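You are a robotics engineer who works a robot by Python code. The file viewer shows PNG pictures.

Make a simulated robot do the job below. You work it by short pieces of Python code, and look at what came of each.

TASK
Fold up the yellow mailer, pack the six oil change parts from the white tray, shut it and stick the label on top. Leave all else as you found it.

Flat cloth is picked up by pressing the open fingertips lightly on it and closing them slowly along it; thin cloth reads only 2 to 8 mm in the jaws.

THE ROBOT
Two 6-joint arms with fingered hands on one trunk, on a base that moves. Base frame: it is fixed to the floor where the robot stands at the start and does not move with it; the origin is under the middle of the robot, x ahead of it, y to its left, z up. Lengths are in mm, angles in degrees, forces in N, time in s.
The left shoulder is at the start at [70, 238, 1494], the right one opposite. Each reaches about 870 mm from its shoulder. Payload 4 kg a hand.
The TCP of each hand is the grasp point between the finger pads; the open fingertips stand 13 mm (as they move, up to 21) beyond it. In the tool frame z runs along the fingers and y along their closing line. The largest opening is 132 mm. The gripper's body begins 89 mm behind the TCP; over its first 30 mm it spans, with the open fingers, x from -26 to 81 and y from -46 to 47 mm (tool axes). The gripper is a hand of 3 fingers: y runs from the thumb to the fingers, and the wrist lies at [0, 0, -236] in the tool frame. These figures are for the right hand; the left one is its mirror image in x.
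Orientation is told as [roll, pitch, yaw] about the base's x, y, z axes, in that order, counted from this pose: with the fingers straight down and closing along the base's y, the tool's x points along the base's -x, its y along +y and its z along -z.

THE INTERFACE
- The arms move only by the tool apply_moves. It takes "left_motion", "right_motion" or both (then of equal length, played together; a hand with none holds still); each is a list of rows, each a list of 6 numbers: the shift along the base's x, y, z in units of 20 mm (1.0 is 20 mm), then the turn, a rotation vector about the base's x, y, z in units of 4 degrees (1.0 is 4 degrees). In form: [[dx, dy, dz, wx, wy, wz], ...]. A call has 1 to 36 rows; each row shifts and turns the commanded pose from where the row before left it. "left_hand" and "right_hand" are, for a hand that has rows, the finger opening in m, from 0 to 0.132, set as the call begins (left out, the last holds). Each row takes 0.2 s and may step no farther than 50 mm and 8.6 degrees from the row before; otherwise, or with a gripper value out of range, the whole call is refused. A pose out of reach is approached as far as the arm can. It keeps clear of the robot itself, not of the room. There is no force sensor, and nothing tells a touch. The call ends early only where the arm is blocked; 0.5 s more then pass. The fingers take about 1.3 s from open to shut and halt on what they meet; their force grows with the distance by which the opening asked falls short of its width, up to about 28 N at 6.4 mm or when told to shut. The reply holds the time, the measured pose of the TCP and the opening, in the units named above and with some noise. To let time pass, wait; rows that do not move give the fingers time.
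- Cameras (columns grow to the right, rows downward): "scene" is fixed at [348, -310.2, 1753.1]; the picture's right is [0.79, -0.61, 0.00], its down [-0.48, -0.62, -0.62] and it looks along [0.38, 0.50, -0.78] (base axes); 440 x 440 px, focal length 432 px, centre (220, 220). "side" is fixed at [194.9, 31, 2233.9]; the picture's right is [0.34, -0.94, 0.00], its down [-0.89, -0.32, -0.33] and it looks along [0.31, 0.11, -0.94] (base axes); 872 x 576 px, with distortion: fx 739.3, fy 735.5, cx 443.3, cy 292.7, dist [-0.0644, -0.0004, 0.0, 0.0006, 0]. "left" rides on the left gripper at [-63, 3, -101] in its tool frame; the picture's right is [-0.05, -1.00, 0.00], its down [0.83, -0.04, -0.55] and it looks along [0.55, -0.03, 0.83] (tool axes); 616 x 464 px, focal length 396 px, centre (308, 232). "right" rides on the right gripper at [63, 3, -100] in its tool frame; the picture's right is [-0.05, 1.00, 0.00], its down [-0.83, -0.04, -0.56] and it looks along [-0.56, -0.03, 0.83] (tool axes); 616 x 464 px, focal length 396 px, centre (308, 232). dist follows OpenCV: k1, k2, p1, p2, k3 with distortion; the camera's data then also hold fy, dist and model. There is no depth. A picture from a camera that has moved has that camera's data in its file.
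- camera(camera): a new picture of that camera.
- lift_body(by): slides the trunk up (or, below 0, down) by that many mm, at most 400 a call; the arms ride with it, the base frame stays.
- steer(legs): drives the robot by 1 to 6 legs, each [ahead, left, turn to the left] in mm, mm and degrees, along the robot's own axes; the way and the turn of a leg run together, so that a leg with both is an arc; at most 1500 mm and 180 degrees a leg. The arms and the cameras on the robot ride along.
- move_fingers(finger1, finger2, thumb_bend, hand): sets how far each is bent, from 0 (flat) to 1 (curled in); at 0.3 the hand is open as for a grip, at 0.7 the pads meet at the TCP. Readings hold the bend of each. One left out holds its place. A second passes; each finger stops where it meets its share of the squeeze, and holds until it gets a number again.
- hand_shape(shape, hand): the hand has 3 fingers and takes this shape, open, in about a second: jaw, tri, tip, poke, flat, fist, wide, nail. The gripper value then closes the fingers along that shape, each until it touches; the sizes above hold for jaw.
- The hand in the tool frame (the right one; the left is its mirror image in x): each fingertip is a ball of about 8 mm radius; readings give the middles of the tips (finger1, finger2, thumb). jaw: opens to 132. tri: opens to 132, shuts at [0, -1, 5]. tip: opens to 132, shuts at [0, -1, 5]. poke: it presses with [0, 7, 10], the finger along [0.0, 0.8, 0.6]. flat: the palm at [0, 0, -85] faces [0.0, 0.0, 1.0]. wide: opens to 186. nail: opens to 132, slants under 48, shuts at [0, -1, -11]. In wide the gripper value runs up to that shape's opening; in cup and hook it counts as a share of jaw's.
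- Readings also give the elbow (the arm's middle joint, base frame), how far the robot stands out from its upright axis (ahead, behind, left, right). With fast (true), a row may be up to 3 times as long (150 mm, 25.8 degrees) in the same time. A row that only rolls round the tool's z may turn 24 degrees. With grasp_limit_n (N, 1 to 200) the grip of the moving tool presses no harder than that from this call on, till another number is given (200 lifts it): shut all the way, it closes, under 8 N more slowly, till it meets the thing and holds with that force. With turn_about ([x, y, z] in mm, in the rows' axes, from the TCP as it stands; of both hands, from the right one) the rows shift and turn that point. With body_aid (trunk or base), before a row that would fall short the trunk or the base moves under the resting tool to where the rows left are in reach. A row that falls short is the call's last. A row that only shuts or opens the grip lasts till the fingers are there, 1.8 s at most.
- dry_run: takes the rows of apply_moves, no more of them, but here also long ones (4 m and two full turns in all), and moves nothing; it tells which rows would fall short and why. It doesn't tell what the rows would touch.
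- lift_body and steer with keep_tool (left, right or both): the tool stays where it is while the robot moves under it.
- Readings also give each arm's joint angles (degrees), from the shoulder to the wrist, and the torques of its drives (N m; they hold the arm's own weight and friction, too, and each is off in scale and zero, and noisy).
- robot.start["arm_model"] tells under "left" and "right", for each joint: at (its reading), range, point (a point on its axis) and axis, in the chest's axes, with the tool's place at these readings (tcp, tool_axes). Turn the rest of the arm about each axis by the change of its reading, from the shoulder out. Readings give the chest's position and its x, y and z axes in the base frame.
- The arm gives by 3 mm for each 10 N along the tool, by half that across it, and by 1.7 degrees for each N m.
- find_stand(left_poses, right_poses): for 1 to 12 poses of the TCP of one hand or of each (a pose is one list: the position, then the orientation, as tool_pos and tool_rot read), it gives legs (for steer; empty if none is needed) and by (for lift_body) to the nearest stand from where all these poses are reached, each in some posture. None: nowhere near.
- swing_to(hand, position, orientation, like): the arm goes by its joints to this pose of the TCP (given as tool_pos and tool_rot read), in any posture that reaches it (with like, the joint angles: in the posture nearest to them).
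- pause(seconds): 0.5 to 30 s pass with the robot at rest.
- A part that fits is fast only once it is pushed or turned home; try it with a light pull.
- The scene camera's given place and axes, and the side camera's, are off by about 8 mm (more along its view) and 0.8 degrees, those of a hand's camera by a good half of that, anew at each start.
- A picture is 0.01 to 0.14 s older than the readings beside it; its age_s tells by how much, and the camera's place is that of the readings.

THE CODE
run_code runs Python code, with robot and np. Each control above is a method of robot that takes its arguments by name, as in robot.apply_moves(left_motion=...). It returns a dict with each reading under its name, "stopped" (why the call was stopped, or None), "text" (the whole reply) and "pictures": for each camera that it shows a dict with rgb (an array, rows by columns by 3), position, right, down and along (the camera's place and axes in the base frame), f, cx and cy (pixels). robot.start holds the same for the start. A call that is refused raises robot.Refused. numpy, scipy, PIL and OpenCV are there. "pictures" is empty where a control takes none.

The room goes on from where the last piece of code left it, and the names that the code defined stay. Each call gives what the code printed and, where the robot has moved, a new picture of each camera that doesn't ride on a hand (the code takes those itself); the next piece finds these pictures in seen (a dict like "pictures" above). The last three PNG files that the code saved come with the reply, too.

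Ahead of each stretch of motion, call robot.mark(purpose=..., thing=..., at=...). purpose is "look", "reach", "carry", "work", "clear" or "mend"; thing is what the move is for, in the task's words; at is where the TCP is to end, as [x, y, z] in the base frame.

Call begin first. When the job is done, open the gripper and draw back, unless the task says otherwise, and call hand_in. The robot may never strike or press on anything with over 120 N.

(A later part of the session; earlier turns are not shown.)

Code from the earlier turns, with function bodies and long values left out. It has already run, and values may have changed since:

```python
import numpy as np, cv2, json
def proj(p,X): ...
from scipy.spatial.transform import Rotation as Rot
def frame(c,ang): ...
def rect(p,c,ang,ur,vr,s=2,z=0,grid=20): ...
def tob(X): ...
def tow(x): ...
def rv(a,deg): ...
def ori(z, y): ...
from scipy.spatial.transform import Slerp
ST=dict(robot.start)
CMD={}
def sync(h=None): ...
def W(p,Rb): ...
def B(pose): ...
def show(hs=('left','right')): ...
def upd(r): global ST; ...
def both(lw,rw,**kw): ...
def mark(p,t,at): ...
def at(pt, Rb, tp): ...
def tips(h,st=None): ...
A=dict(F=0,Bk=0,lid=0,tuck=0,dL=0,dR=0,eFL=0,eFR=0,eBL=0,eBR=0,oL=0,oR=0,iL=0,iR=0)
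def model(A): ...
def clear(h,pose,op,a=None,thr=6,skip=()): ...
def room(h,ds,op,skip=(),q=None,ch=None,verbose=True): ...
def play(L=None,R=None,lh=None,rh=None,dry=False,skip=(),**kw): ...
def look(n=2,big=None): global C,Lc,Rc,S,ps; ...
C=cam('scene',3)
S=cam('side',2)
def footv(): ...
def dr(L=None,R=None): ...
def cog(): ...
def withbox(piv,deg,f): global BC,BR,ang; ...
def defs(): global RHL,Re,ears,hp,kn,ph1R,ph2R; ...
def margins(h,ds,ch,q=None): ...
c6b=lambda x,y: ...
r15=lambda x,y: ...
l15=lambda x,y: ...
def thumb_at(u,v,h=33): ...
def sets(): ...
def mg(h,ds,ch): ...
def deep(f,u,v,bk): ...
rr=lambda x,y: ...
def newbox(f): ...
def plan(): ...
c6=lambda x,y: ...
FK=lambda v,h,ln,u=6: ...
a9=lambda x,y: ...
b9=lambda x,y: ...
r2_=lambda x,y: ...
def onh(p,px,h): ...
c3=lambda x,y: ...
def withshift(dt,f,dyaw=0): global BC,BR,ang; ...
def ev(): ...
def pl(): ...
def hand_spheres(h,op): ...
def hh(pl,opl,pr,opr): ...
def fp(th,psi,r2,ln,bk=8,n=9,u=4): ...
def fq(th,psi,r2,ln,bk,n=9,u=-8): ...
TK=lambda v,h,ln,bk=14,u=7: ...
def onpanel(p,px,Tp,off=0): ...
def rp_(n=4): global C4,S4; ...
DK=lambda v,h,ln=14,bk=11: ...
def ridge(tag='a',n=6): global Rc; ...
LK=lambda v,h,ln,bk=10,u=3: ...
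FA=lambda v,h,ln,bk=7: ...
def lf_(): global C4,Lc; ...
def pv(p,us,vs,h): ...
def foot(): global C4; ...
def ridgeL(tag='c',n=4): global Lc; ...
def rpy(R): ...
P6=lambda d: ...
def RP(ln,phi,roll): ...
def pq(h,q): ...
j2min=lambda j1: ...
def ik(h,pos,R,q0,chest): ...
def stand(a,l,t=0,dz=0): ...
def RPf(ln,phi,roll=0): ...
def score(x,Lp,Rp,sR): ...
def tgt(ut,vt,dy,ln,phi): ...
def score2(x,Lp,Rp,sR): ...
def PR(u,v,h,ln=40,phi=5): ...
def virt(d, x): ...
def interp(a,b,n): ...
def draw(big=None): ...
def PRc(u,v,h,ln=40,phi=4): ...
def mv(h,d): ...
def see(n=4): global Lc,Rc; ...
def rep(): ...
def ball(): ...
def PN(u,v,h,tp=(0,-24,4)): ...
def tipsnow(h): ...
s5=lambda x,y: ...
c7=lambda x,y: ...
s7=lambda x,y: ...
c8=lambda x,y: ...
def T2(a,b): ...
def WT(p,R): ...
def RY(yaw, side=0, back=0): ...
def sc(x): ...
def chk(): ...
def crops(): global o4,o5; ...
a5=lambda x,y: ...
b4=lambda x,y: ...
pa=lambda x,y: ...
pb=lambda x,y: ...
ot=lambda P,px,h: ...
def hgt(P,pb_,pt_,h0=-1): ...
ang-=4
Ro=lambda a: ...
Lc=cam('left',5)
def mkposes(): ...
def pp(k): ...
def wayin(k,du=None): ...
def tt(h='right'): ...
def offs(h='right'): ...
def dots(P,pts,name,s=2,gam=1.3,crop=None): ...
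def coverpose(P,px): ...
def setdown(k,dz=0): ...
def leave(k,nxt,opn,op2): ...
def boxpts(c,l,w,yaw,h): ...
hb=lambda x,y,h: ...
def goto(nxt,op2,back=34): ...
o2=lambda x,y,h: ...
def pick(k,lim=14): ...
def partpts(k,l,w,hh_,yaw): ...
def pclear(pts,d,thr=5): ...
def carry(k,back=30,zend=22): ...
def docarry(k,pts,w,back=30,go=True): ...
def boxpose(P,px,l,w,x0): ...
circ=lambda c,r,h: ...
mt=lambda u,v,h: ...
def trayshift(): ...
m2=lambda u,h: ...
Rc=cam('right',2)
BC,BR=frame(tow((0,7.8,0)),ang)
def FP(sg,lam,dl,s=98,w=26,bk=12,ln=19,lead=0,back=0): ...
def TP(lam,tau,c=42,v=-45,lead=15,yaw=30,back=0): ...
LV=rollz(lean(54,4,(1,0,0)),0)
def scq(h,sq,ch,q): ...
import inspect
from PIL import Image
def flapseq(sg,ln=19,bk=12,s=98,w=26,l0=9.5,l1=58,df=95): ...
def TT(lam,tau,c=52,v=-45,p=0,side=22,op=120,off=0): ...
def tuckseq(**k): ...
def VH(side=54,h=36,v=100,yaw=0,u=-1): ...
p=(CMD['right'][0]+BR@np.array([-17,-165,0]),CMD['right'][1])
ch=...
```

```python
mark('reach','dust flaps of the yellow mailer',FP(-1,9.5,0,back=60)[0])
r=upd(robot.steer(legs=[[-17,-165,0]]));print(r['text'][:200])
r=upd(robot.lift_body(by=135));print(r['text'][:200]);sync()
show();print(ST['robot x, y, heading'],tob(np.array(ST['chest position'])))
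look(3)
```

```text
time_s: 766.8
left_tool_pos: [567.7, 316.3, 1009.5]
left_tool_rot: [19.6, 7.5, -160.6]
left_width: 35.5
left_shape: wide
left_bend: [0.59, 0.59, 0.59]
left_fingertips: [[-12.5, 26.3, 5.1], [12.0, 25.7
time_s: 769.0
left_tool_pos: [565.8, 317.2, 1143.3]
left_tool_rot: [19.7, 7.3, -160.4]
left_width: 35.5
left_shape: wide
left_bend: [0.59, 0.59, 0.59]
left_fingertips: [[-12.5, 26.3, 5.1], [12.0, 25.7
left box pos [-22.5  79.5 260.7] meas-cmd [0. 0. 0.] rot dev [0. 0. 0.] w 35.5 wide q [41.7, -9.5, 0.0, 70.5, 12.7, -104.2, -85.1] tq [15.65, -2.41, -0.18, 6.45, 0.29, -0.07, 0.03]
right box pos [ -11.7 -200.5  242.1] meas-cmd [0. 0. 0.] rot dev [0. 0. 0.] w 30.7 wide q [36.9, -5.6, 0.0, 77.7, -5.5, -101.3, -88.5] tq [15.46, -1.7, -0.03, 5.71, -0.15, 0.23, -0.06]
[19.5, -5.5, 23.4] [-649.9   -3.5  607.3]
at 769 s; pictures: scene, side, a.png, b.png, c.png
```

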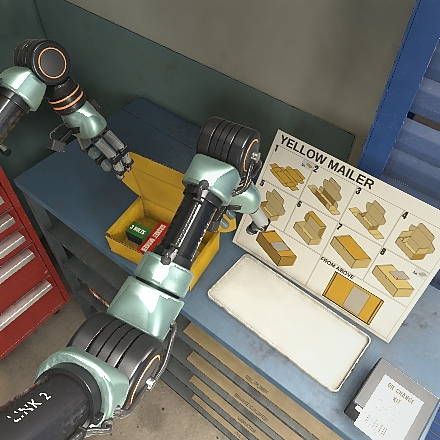

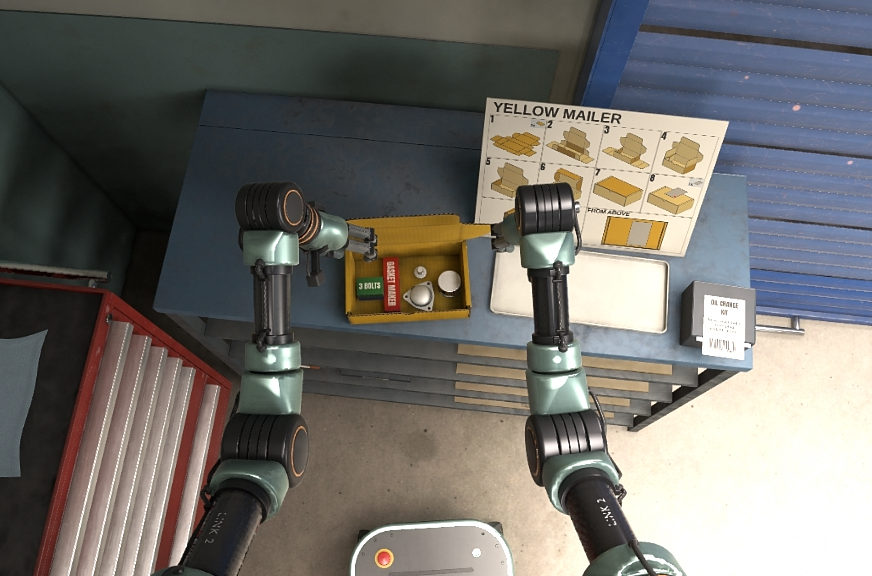

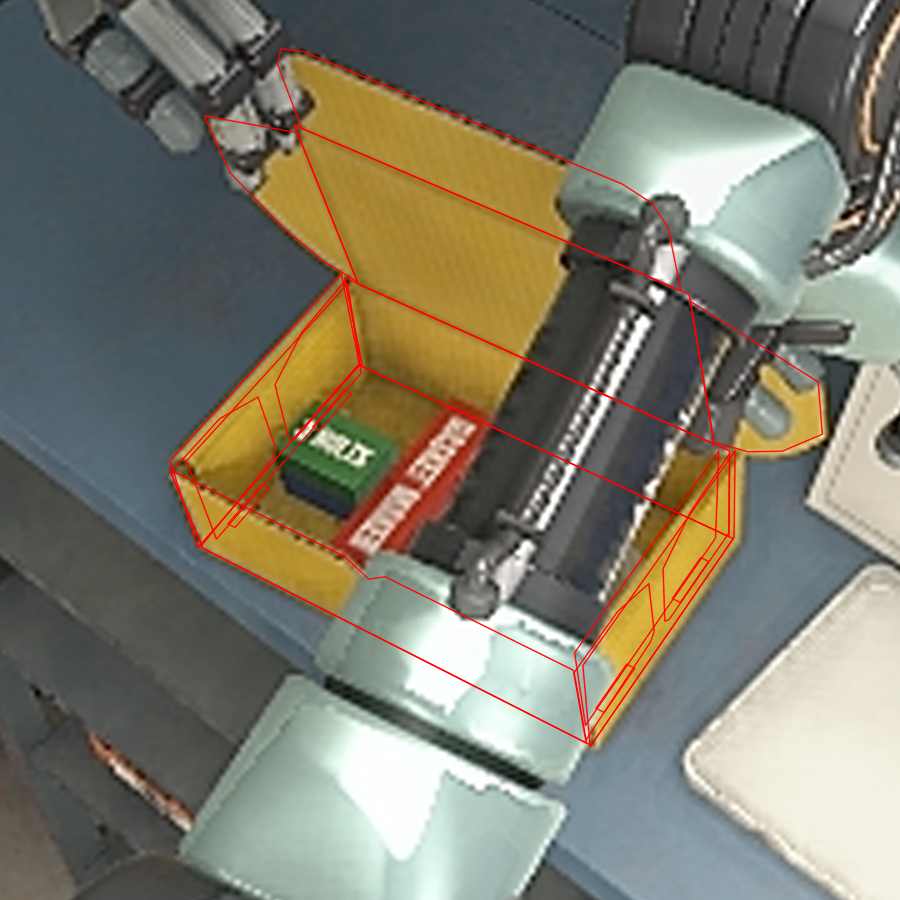

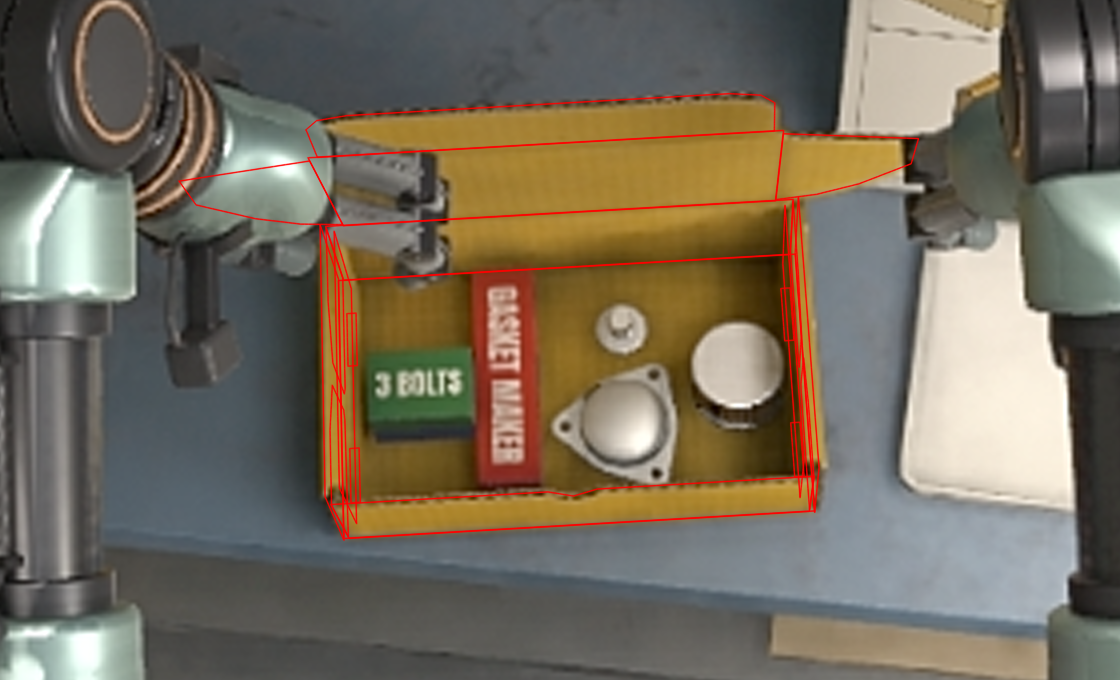

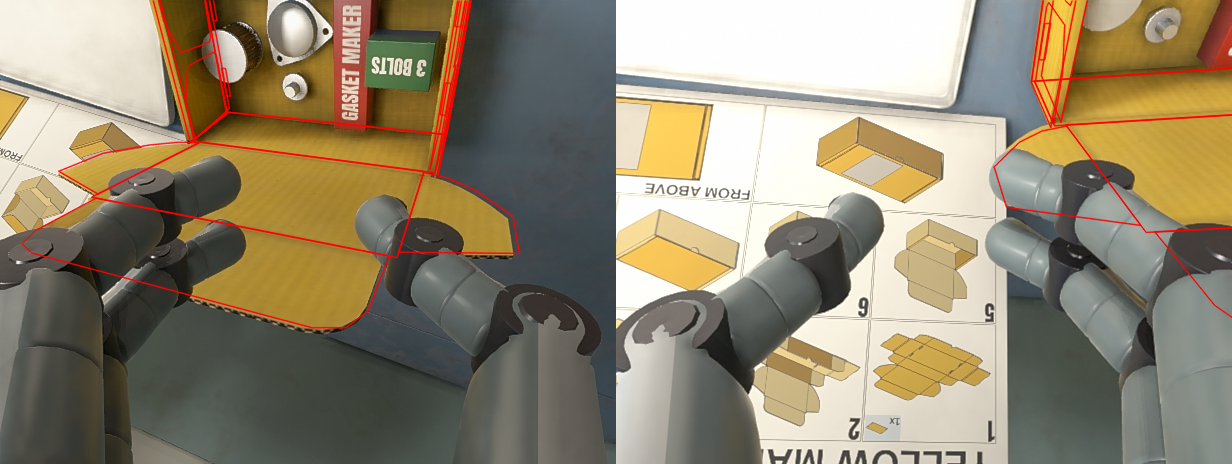

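```python
cardpic=Rc;cardS=S
def chk(h,ds,op,a=None,thr=10,skip=()):
    out=[]
    for i,p in enumerate(ds):
        c=clear(h,p,op,a,thr,skip)
        if c:out.append((i,c))
    print(h,out)
hl=FP(1,9.5,0,back=55);hr=FP(-1,9.5,0,back=55)
mid=lambda a,b,t,d:(a[0]*(1-t)+b[0]*t+BR@np.array(d,float),Slerp([0,1],Rot.from_matrix([a[1],b[1]]))(t).as_matrix())
Lp,Rp=both([mid(CMD['left'],hl,.55,(-14,28,4)),hl],[mid(CMD['right'],hr,.55,(0,0,8)),hr],v=30,w=8)
print(len(Lp),B(hl)[0],B(hr)[0]);chk('left',Lp,32,thr=15);chk('right',Rp,32,thr=15)
play(Lp,Rp,32,32,dry=True)
```

```text
13 [ 31.  146.8 217.9] [  31.  -146.8  217.9]
left []
right []
left room {}
right room {}
left rows 13 ik err 0.0 margin 7 maxstep 8 end q [ 38.  -1.   0.  68.  17. -84.   2.] []
right rows 13 ik err 0.0 margin 9 maxstep 8 end q [ 38.  -2.   0.  68.  16. -84.   3.] []
every row is in reach
at 769 s; pictures: scene, side
```

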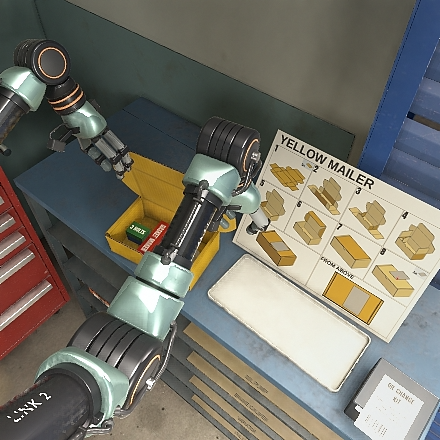

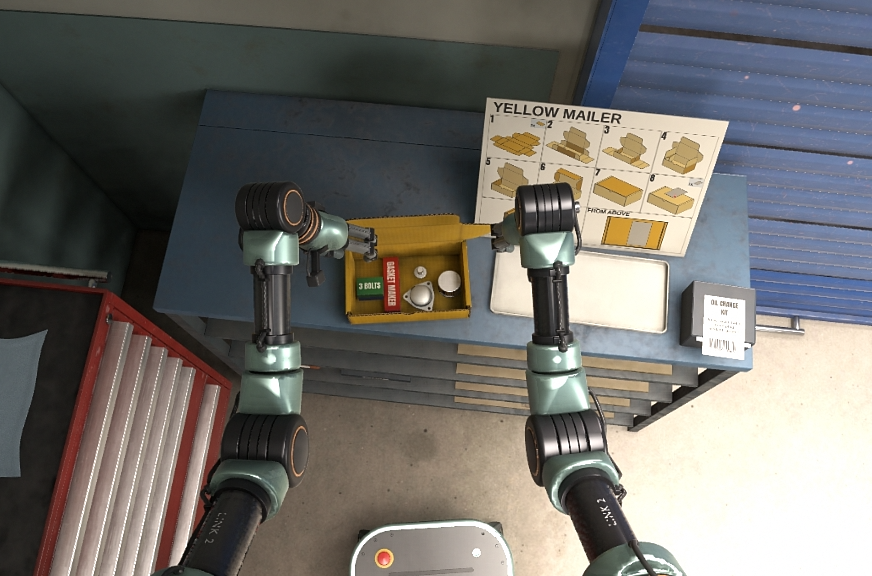

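```python
play(Lp,Rp,32,32);show();look(3)
```

```text
left box pos [ 32.7 144.9 218.6] meas-cmd [ 1.7 -1.9  0.7] rot dev [ 0.  -0.  -0.1] w 33.1 wide q [37.8, -1.8, 0.0, 68.0, 17.0, -84.3, 2.4] tq [15.39, -0.78, -0.09, 6.43, 0.2, 0.27, -0.02]
right box pos [  31.8 -148.6  217.6] meas-cmd [ 0.8 -1.7 -0.3] rot dev [-0.3  0.1  0.1] w 31.8 wide q [37.5, -2.1, 0.0, 68.6, 16.4, -84.6, 2.7] tq [15.97, -0.29, 0.01, 5.59, 0.16, 0.5, -0.03]
at 773 s; pictures: scene, side, a.png, b.png, c.png
```

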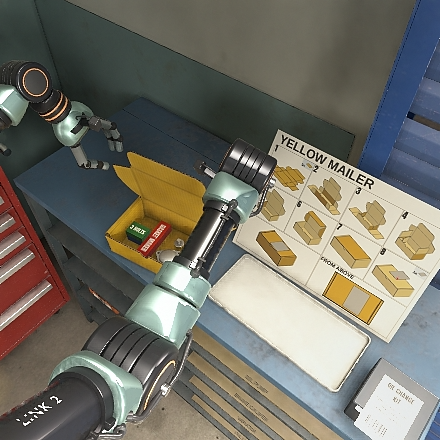

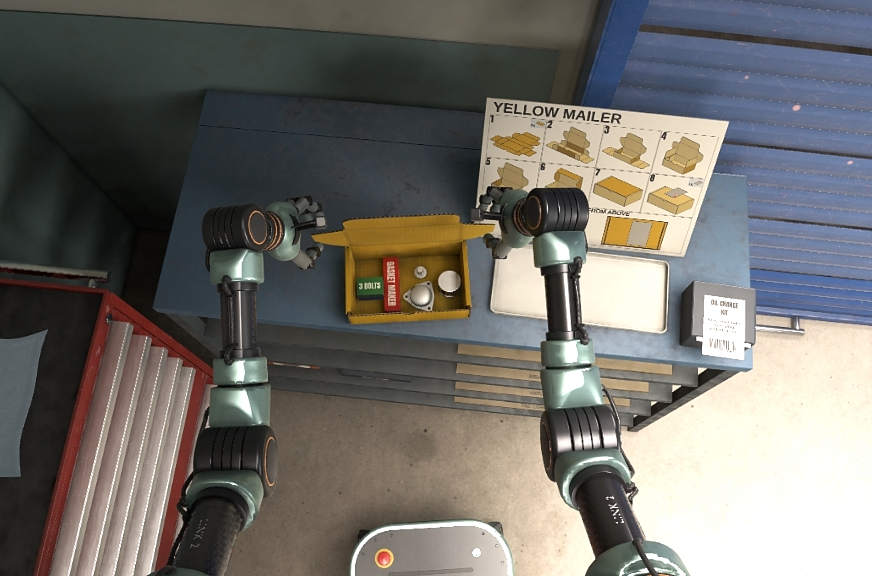

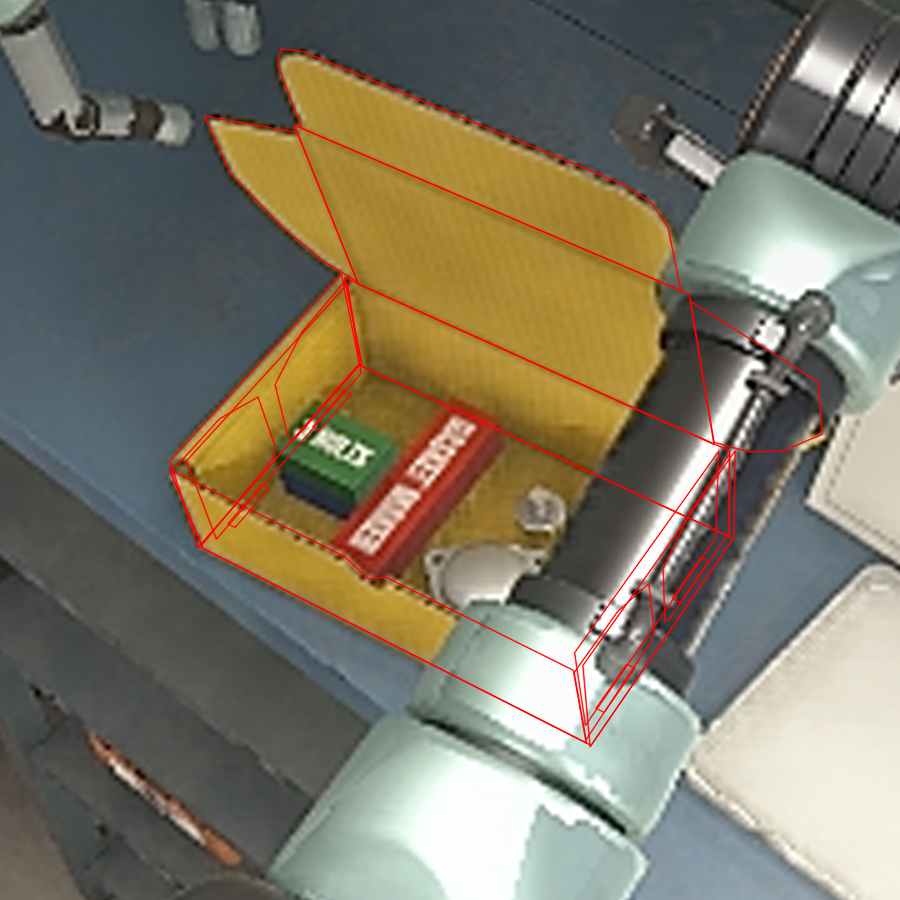

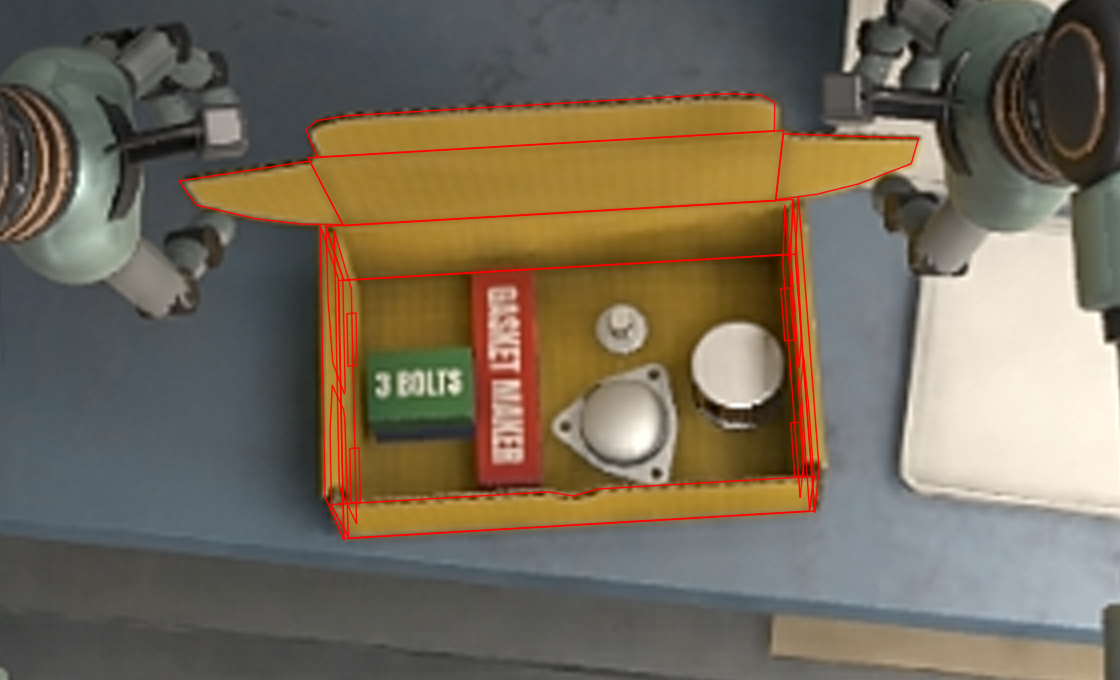

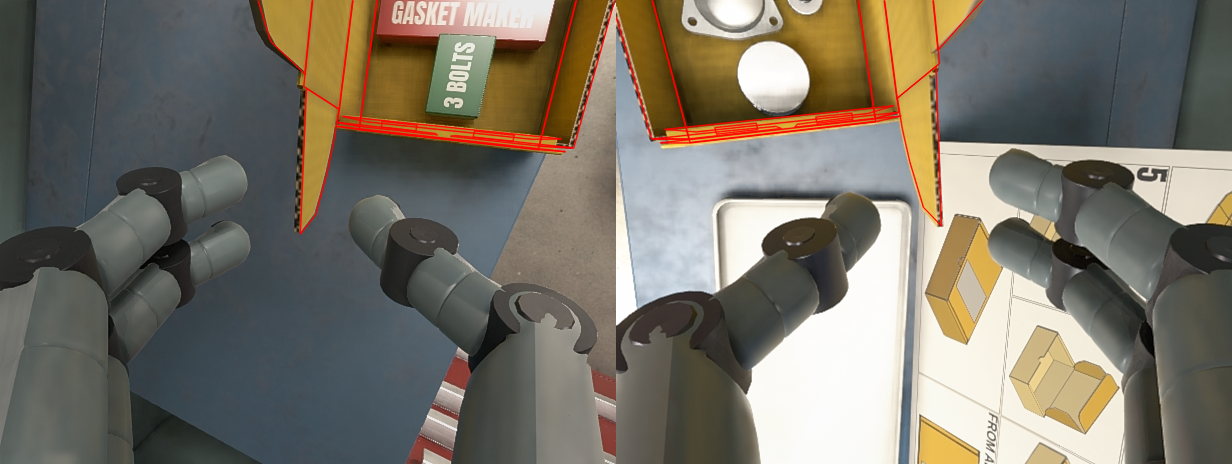

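```python
im=[rect(Lc,BC,ang,(-80,75),(70,135),6,70.5,grid=10),rect(Rc,BC,ang,(-80,75),(-135,-70),6,70.5,grid=10)]
Image.fromarray(np.hstack(im)).save('a.png')
Image.fromarray(np.vstack([cv2.resize(Lc['rgb'][0:250,230:616],None,fx=3,fy=3,interpolation=cv2.INTER_CUBIC),cv2.resize(Rc['rgb'][0:250,0:386],None,fx=3,fy=3,interpolation=cv2.INTER_CUBIC)])).save('b.png')
print(tob(np.array(Lc['position'])),tob(np.array(Rc['position'])))
```

```text
[ -5.6 115.2 332.4] [  -6.4 -120.5  322.1]
at 773 s; pictures: a.png, b.png
```

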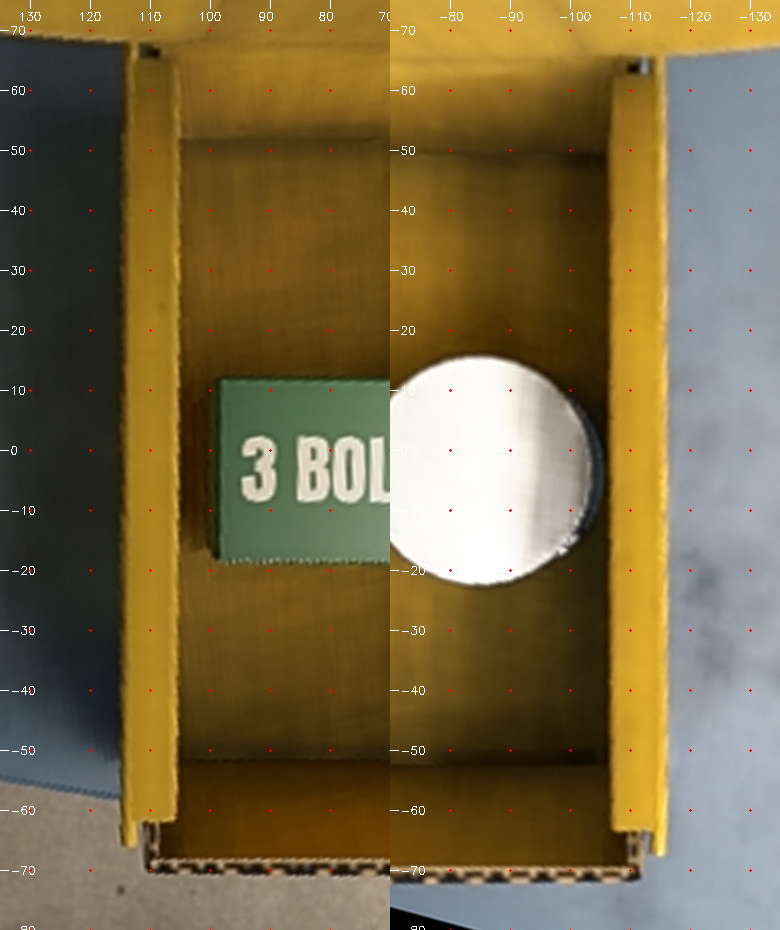

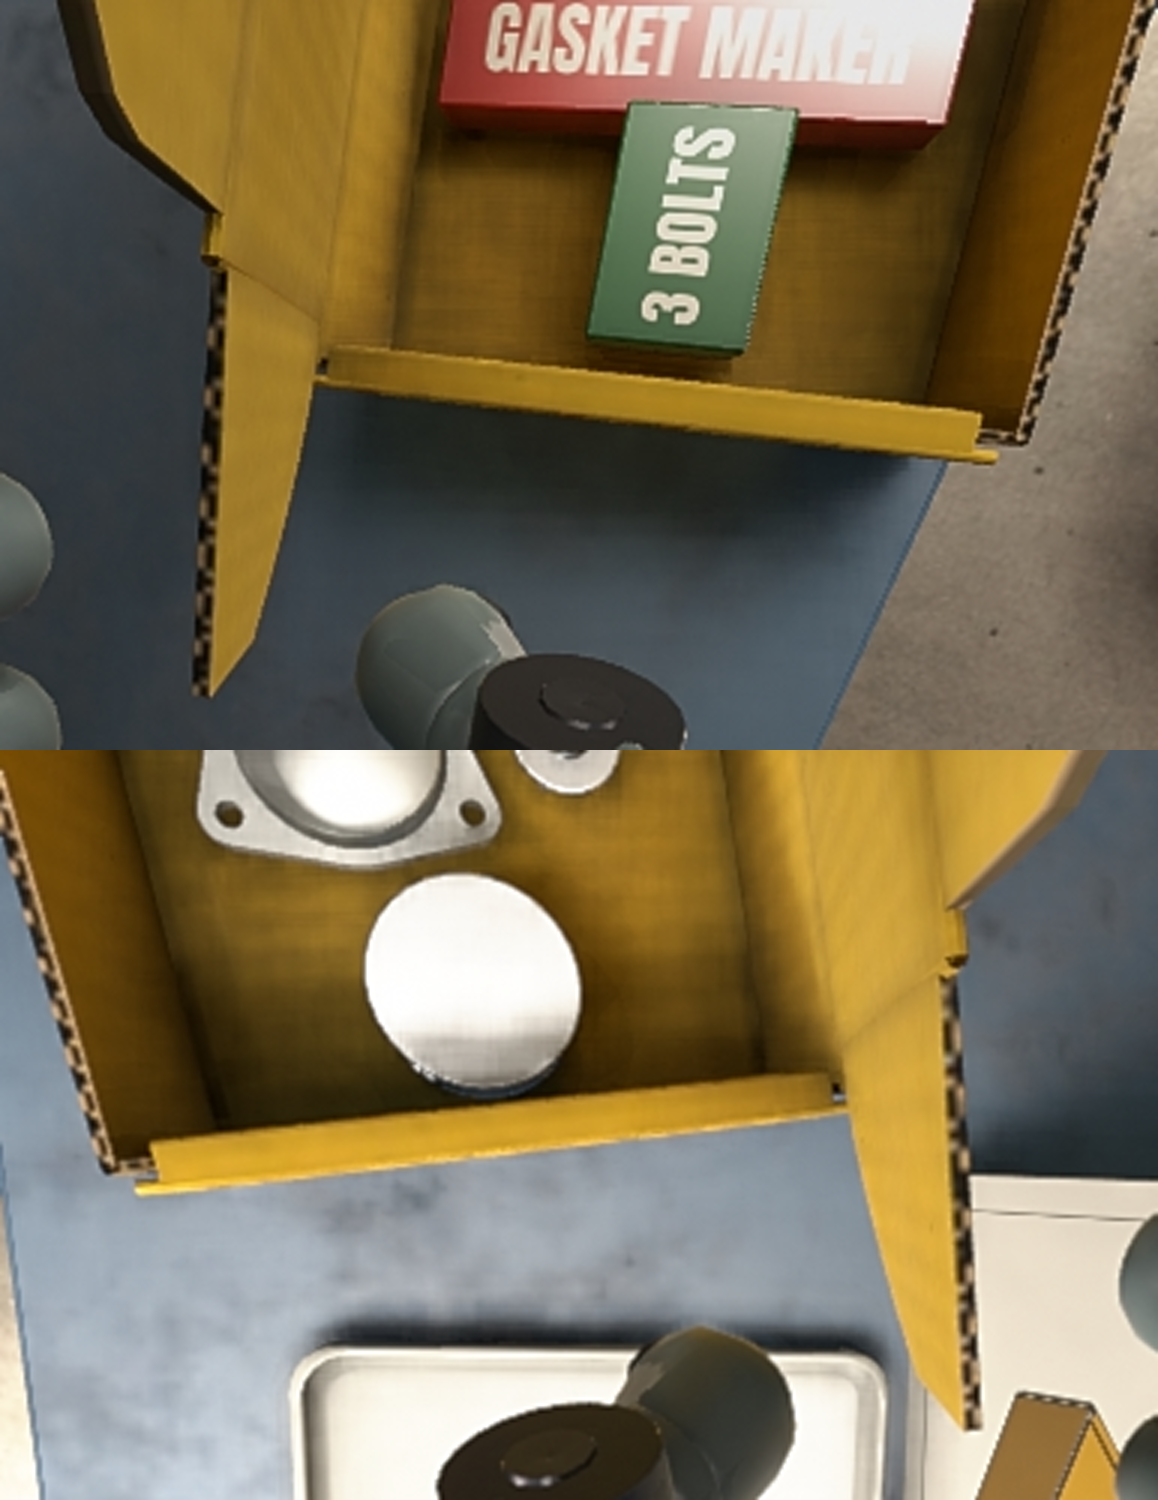

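```python
BC,BR=frame(tow((0.7,-0.6,0)),ang);sync()
gl=FP(1,9.5,0,s=100,w=27);gr=FP(-1,9.5,0,s=100,w=27)
mark('reach','dust flaps of the yellow mailer',gr[0])
Lp,Rp=both([gl],[gr],v=18);play(Lp,Rp);show()
play([gl],[gr],0,0,grasp_limit_n=20);show();print(tips('left').round(1),tips('right').round(1));look(2)
```

```text
left box pos [ 49.1 131.4 171. ] meas-cmd [-0.7  1.1 -0.4] rot dev [ 0.   0.1 -0.2] w 33.1 wide q [40.8, -3.1, 0.0, 54.3, 16.4, -73.8, 0.0] tq [15.3, -1.15, -0.15, 7.05, 0.23, 0.27, 0.02]
right box pos [  50.7 -129.9  172.7] meas-cmd [0.9 0.3 1.3] rot dev [ 0.4 -0.1 -0.5] w 31.8 wide q [40.9, -3.6, 0.0, 54.1, 16.1, -73.4, 0.9] tq [15.8, -0.97, -0.31, 6.14, 0.11, 0.34, 0.0]
left box pos [ 49.9 131.2 172.8] meas-cmd [0.1 0.9 1.4] rot dev [ 0.   0.1 -0.2] w 0.0 wide q [41.0, -3.1, 0.0, 54.1, 16.4, -73.9, 0.0] tq [16.45, -0.42, -0.12, 7.82, 0.42, 0.4, 0.01]
right box pos [  49.5 -129.4  173.3] meas-cmd [-0.2  0.8  1.9] rot dev [ 0.4 -0.1 -0.5] w 0.5 wide q [40.5, -3.6, 0.0, 55.0, 16.0, -73.9, 1.1] tq [15.61, -2.13, -0.04, 5.9, 0.21, 0.34, 0.01]
[[ 58.  118.6 174.9]
 [ 60.3 141.8 167.6]
 [ 44.5 128.8 166.6]] [[  55.5 -117.8  175.1]
 [  56.3 -140.5  166.8]
 [  42.6 -127.6  167.7]]
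at 776 s; pictures: scene, side, a.png, b.png, c.png
```

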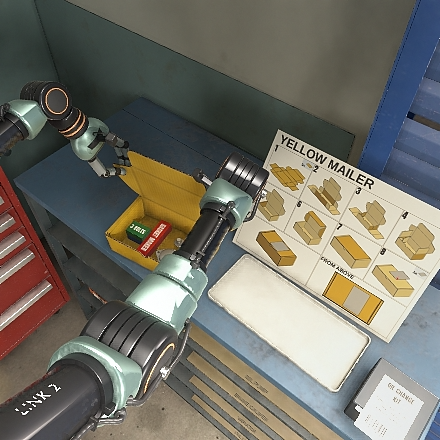

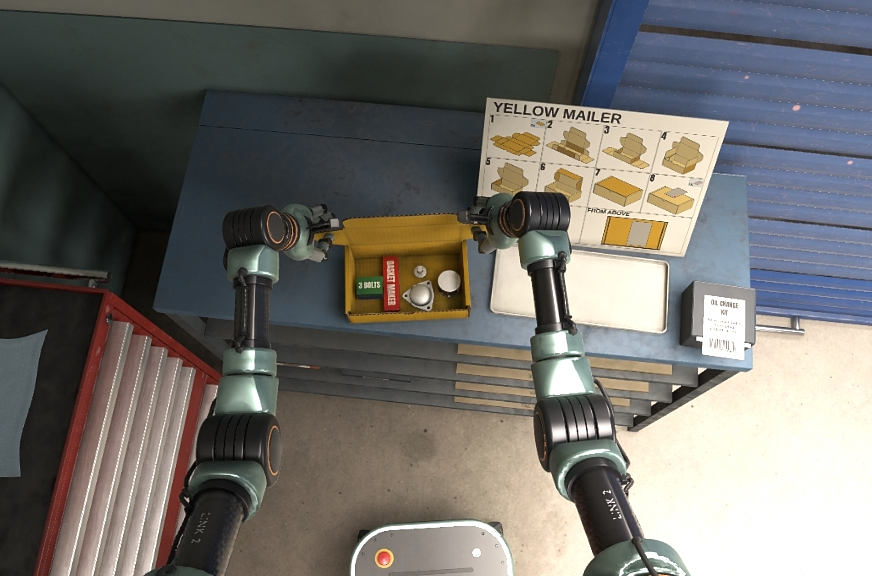

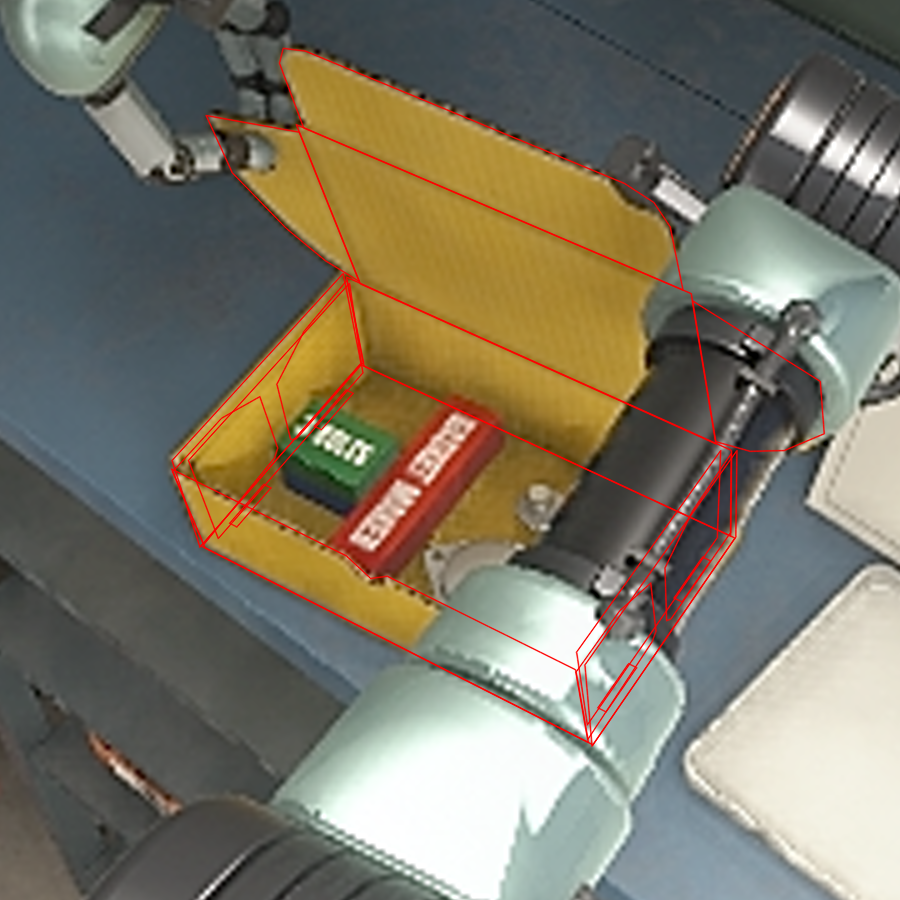

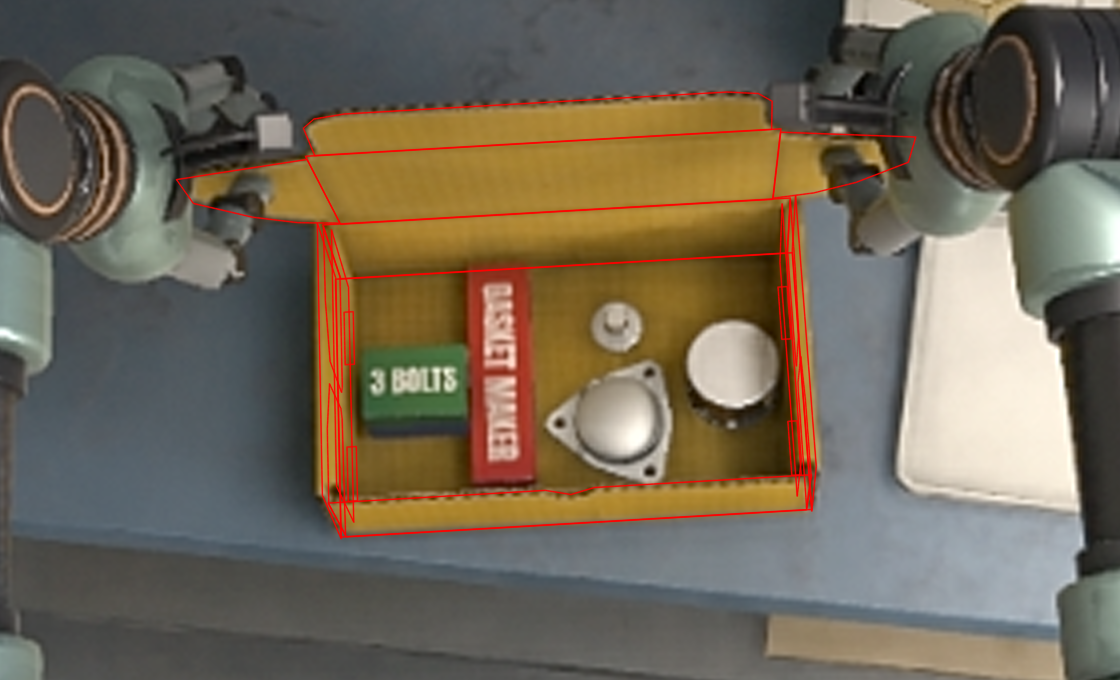

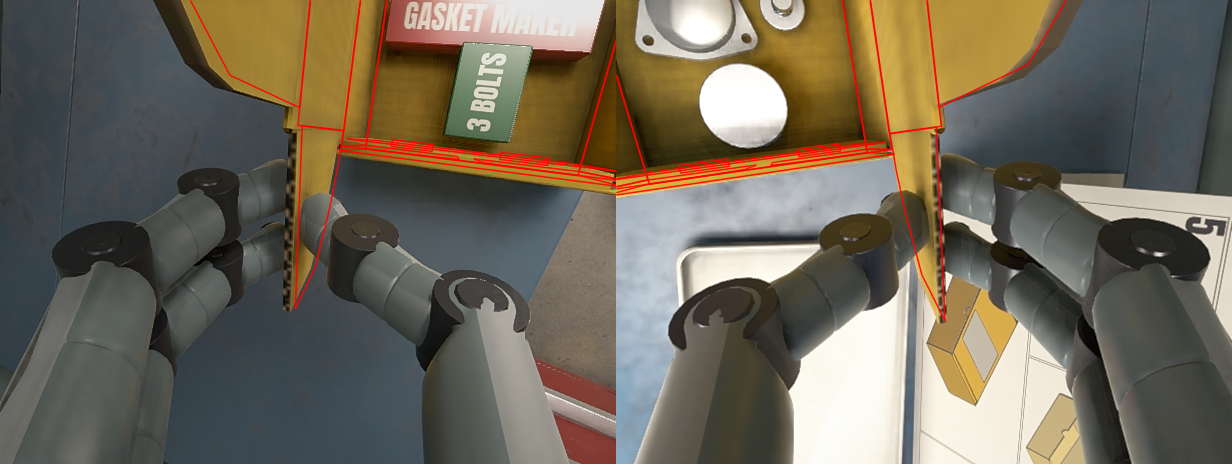

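```python
FF=lambda sg,l,d,**k:FP(sg,l,d,s=100,w=27,**{'lead':d/7,**k})
ds=[10,20,30,40,50,60,70]
for d in ds:print(d,clear('right',FF(-1,10,d),2,{'lid':10,'dR':d,'dL':d},thr=14,skip=('dR',)),end='; ')
Lp,Rp=both([FF(1,10,d) for d in ds],[FF(-1,10,d) for d in ds],v=12,w=6.5)
mark('work','dust flaps of the yellow mailer',Rp[-1][0])
play(Lp,Rp);show();print(tips('left').round(1),tips('right').round(1));A.update(lid=10,dL=70,dR=70);look(2)
```

```text
10 ['lid:Atip 10']; 20 ['lid:Atip 10']; 30 ['lid:Atip 10']; 40 ['lid:Atip 11']; 50 ['lid:Atip 11']; 60 ['lid:Atip 11']; 70 ['lid:Atip 11']; left box pos [ 22.9 114.1 168. ] meas-cmd [-0.4  0.7  1.3] rot dev [ 0.3  0.1 -0.2] w 0.0 wide q [34.4, -5.6, 0.0, 64.2, 13.4, -76.6, 77.6] tq [15.91, -0.81, -0.08, 7.27, 0.42, 0.45, 0.08]
right box pos [  21.5 -114.   167.9] meas-cmd [-1.7 -0.6  1.2] rot dev [-0.4  0.  -0.2] w 0.0 wide q [33.8, -6.1, 0.0, 65.0, 12.6, -76.5, 78.0] tq [13.6, -1.14, 0.02, 5.17, 0.06, 0.15, 0.05]
[[ 36.2 114.7 168.5]
 [ 16.  122.8 156.7]
 [ 22.5 104.8 165.4]] [[  34.3 -113.2  168.6]
 [  14.7 -120.   157. ]
 [  19.9 -103.1  166.4]]
at 780 s; pictures: scene, side, a.png, b.png, c.png
```

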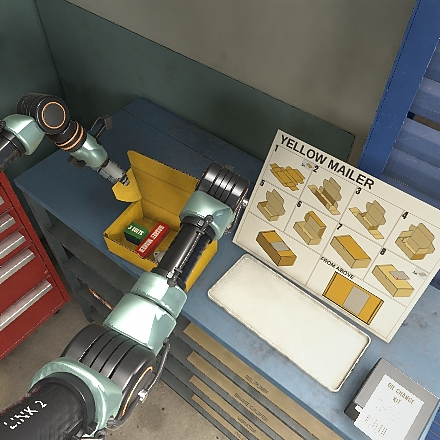

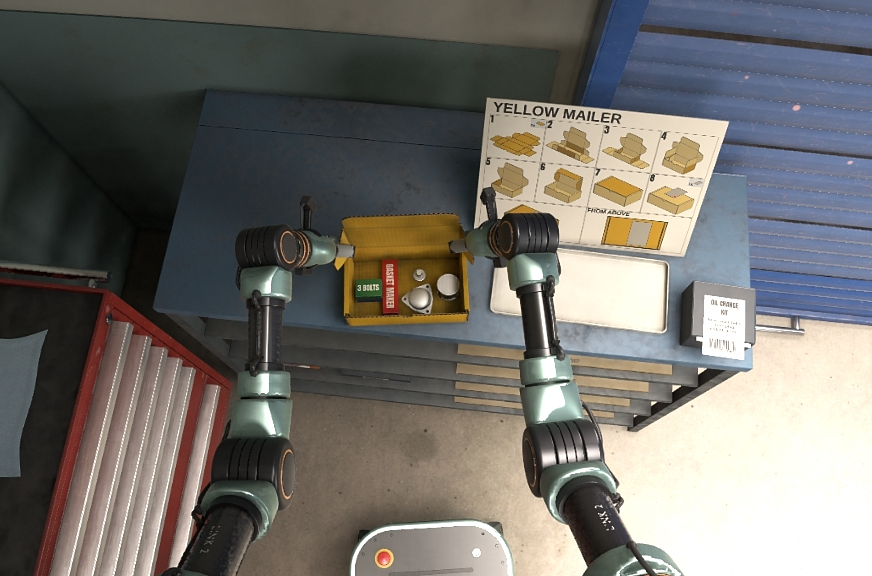

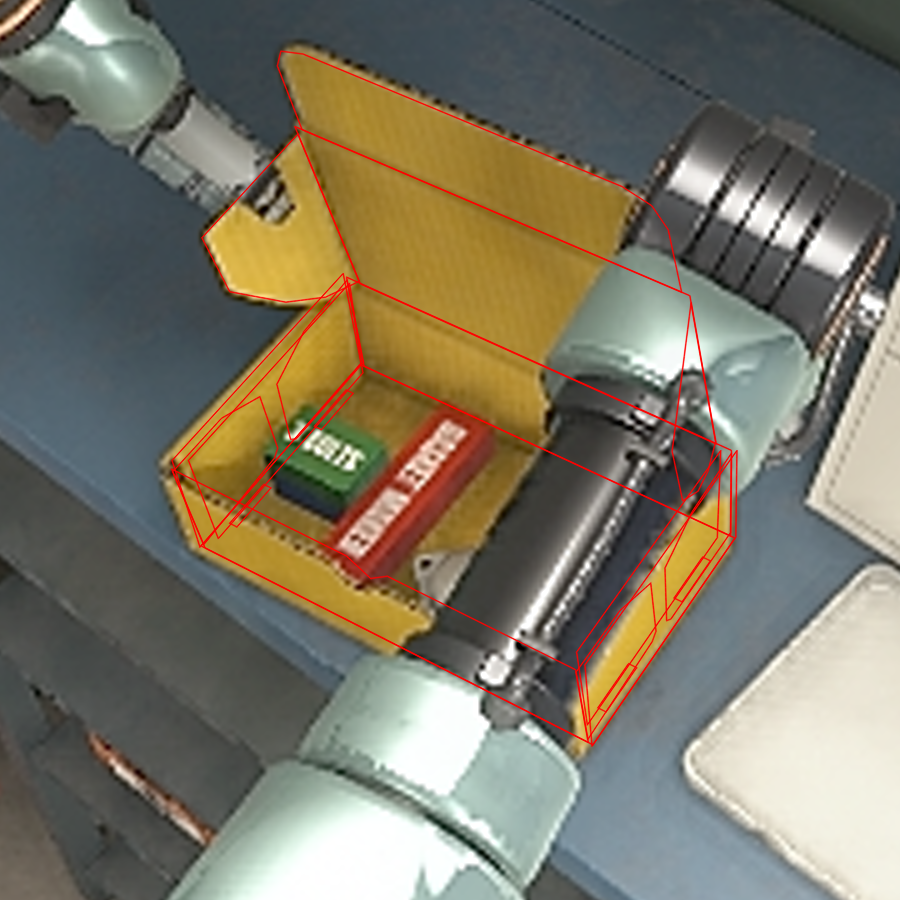

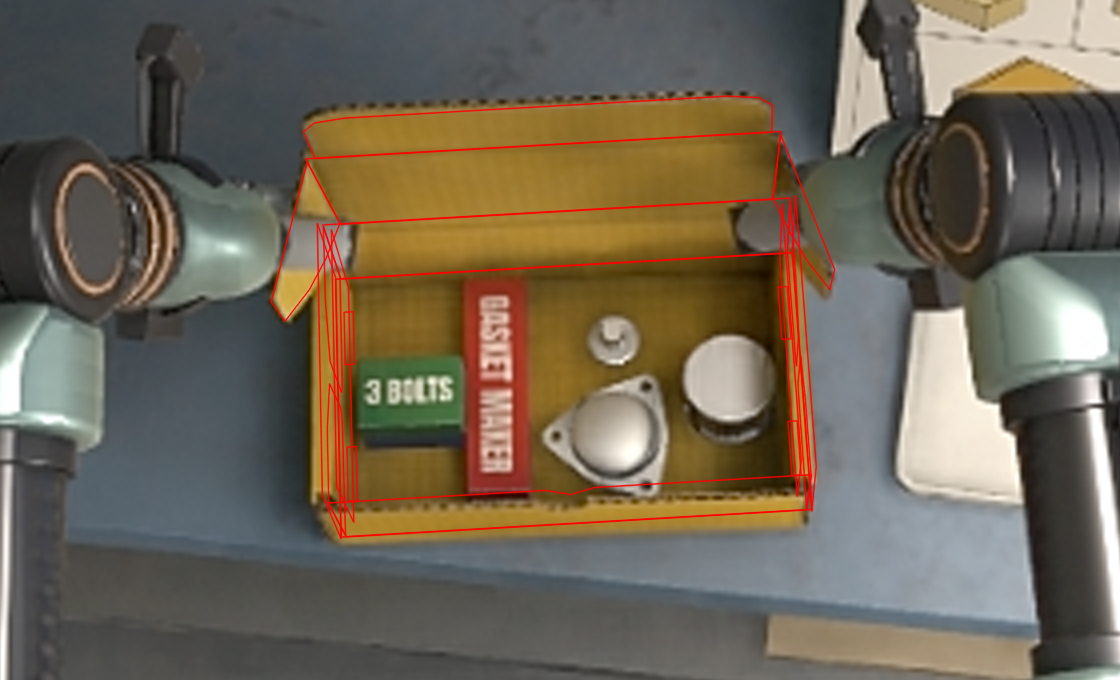

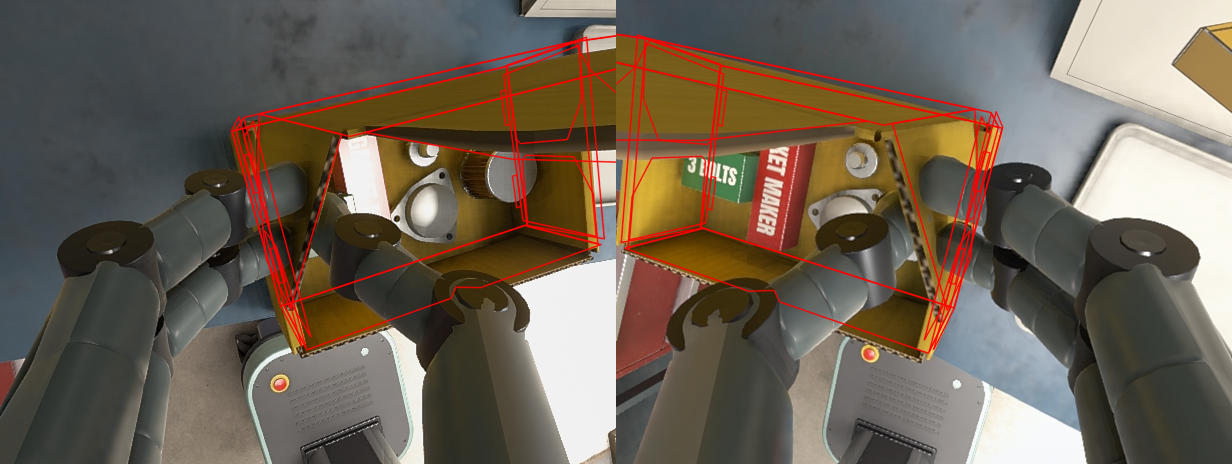

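```python
crops();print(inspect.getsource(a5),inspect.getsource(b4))
Image.fromarray(np.hstack([cv2.resize(Lc['rgb'][60:400,190:616],None,fx=2,fy=2,interpolation=cv2.INTER_CUBIC),cv2.resize(Rc['rgb'][60:400,0:426],None,fx=2,fy=2,interpolation=cv2.INTER_CUBIC)])).save('c.png')
x,y=o4;Image.fromarray(cv2.resize(S['rgb'][y:y+170,x:x+280],None,fx=4,fy=4,interpolation=cv2.INTER_CUBIC)).save('b.png')
x,y=o5;Image.fromarray(cv2.resize(C['rgb'][y:y+180,x:x+180],None,fx=5,fy=5,interpolation=cv2.INTER_CUBIC)).save('a.png')
```

```text
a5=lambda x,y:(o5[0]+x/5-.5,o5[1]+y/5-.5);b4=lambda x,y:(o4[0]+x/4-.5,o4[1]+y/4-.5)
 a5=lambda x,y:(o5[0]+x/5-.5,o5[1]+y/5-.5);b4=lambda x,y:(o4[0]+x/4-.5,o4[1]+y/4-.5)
at 780 s; pictures: c.png, b.png, a.png
```

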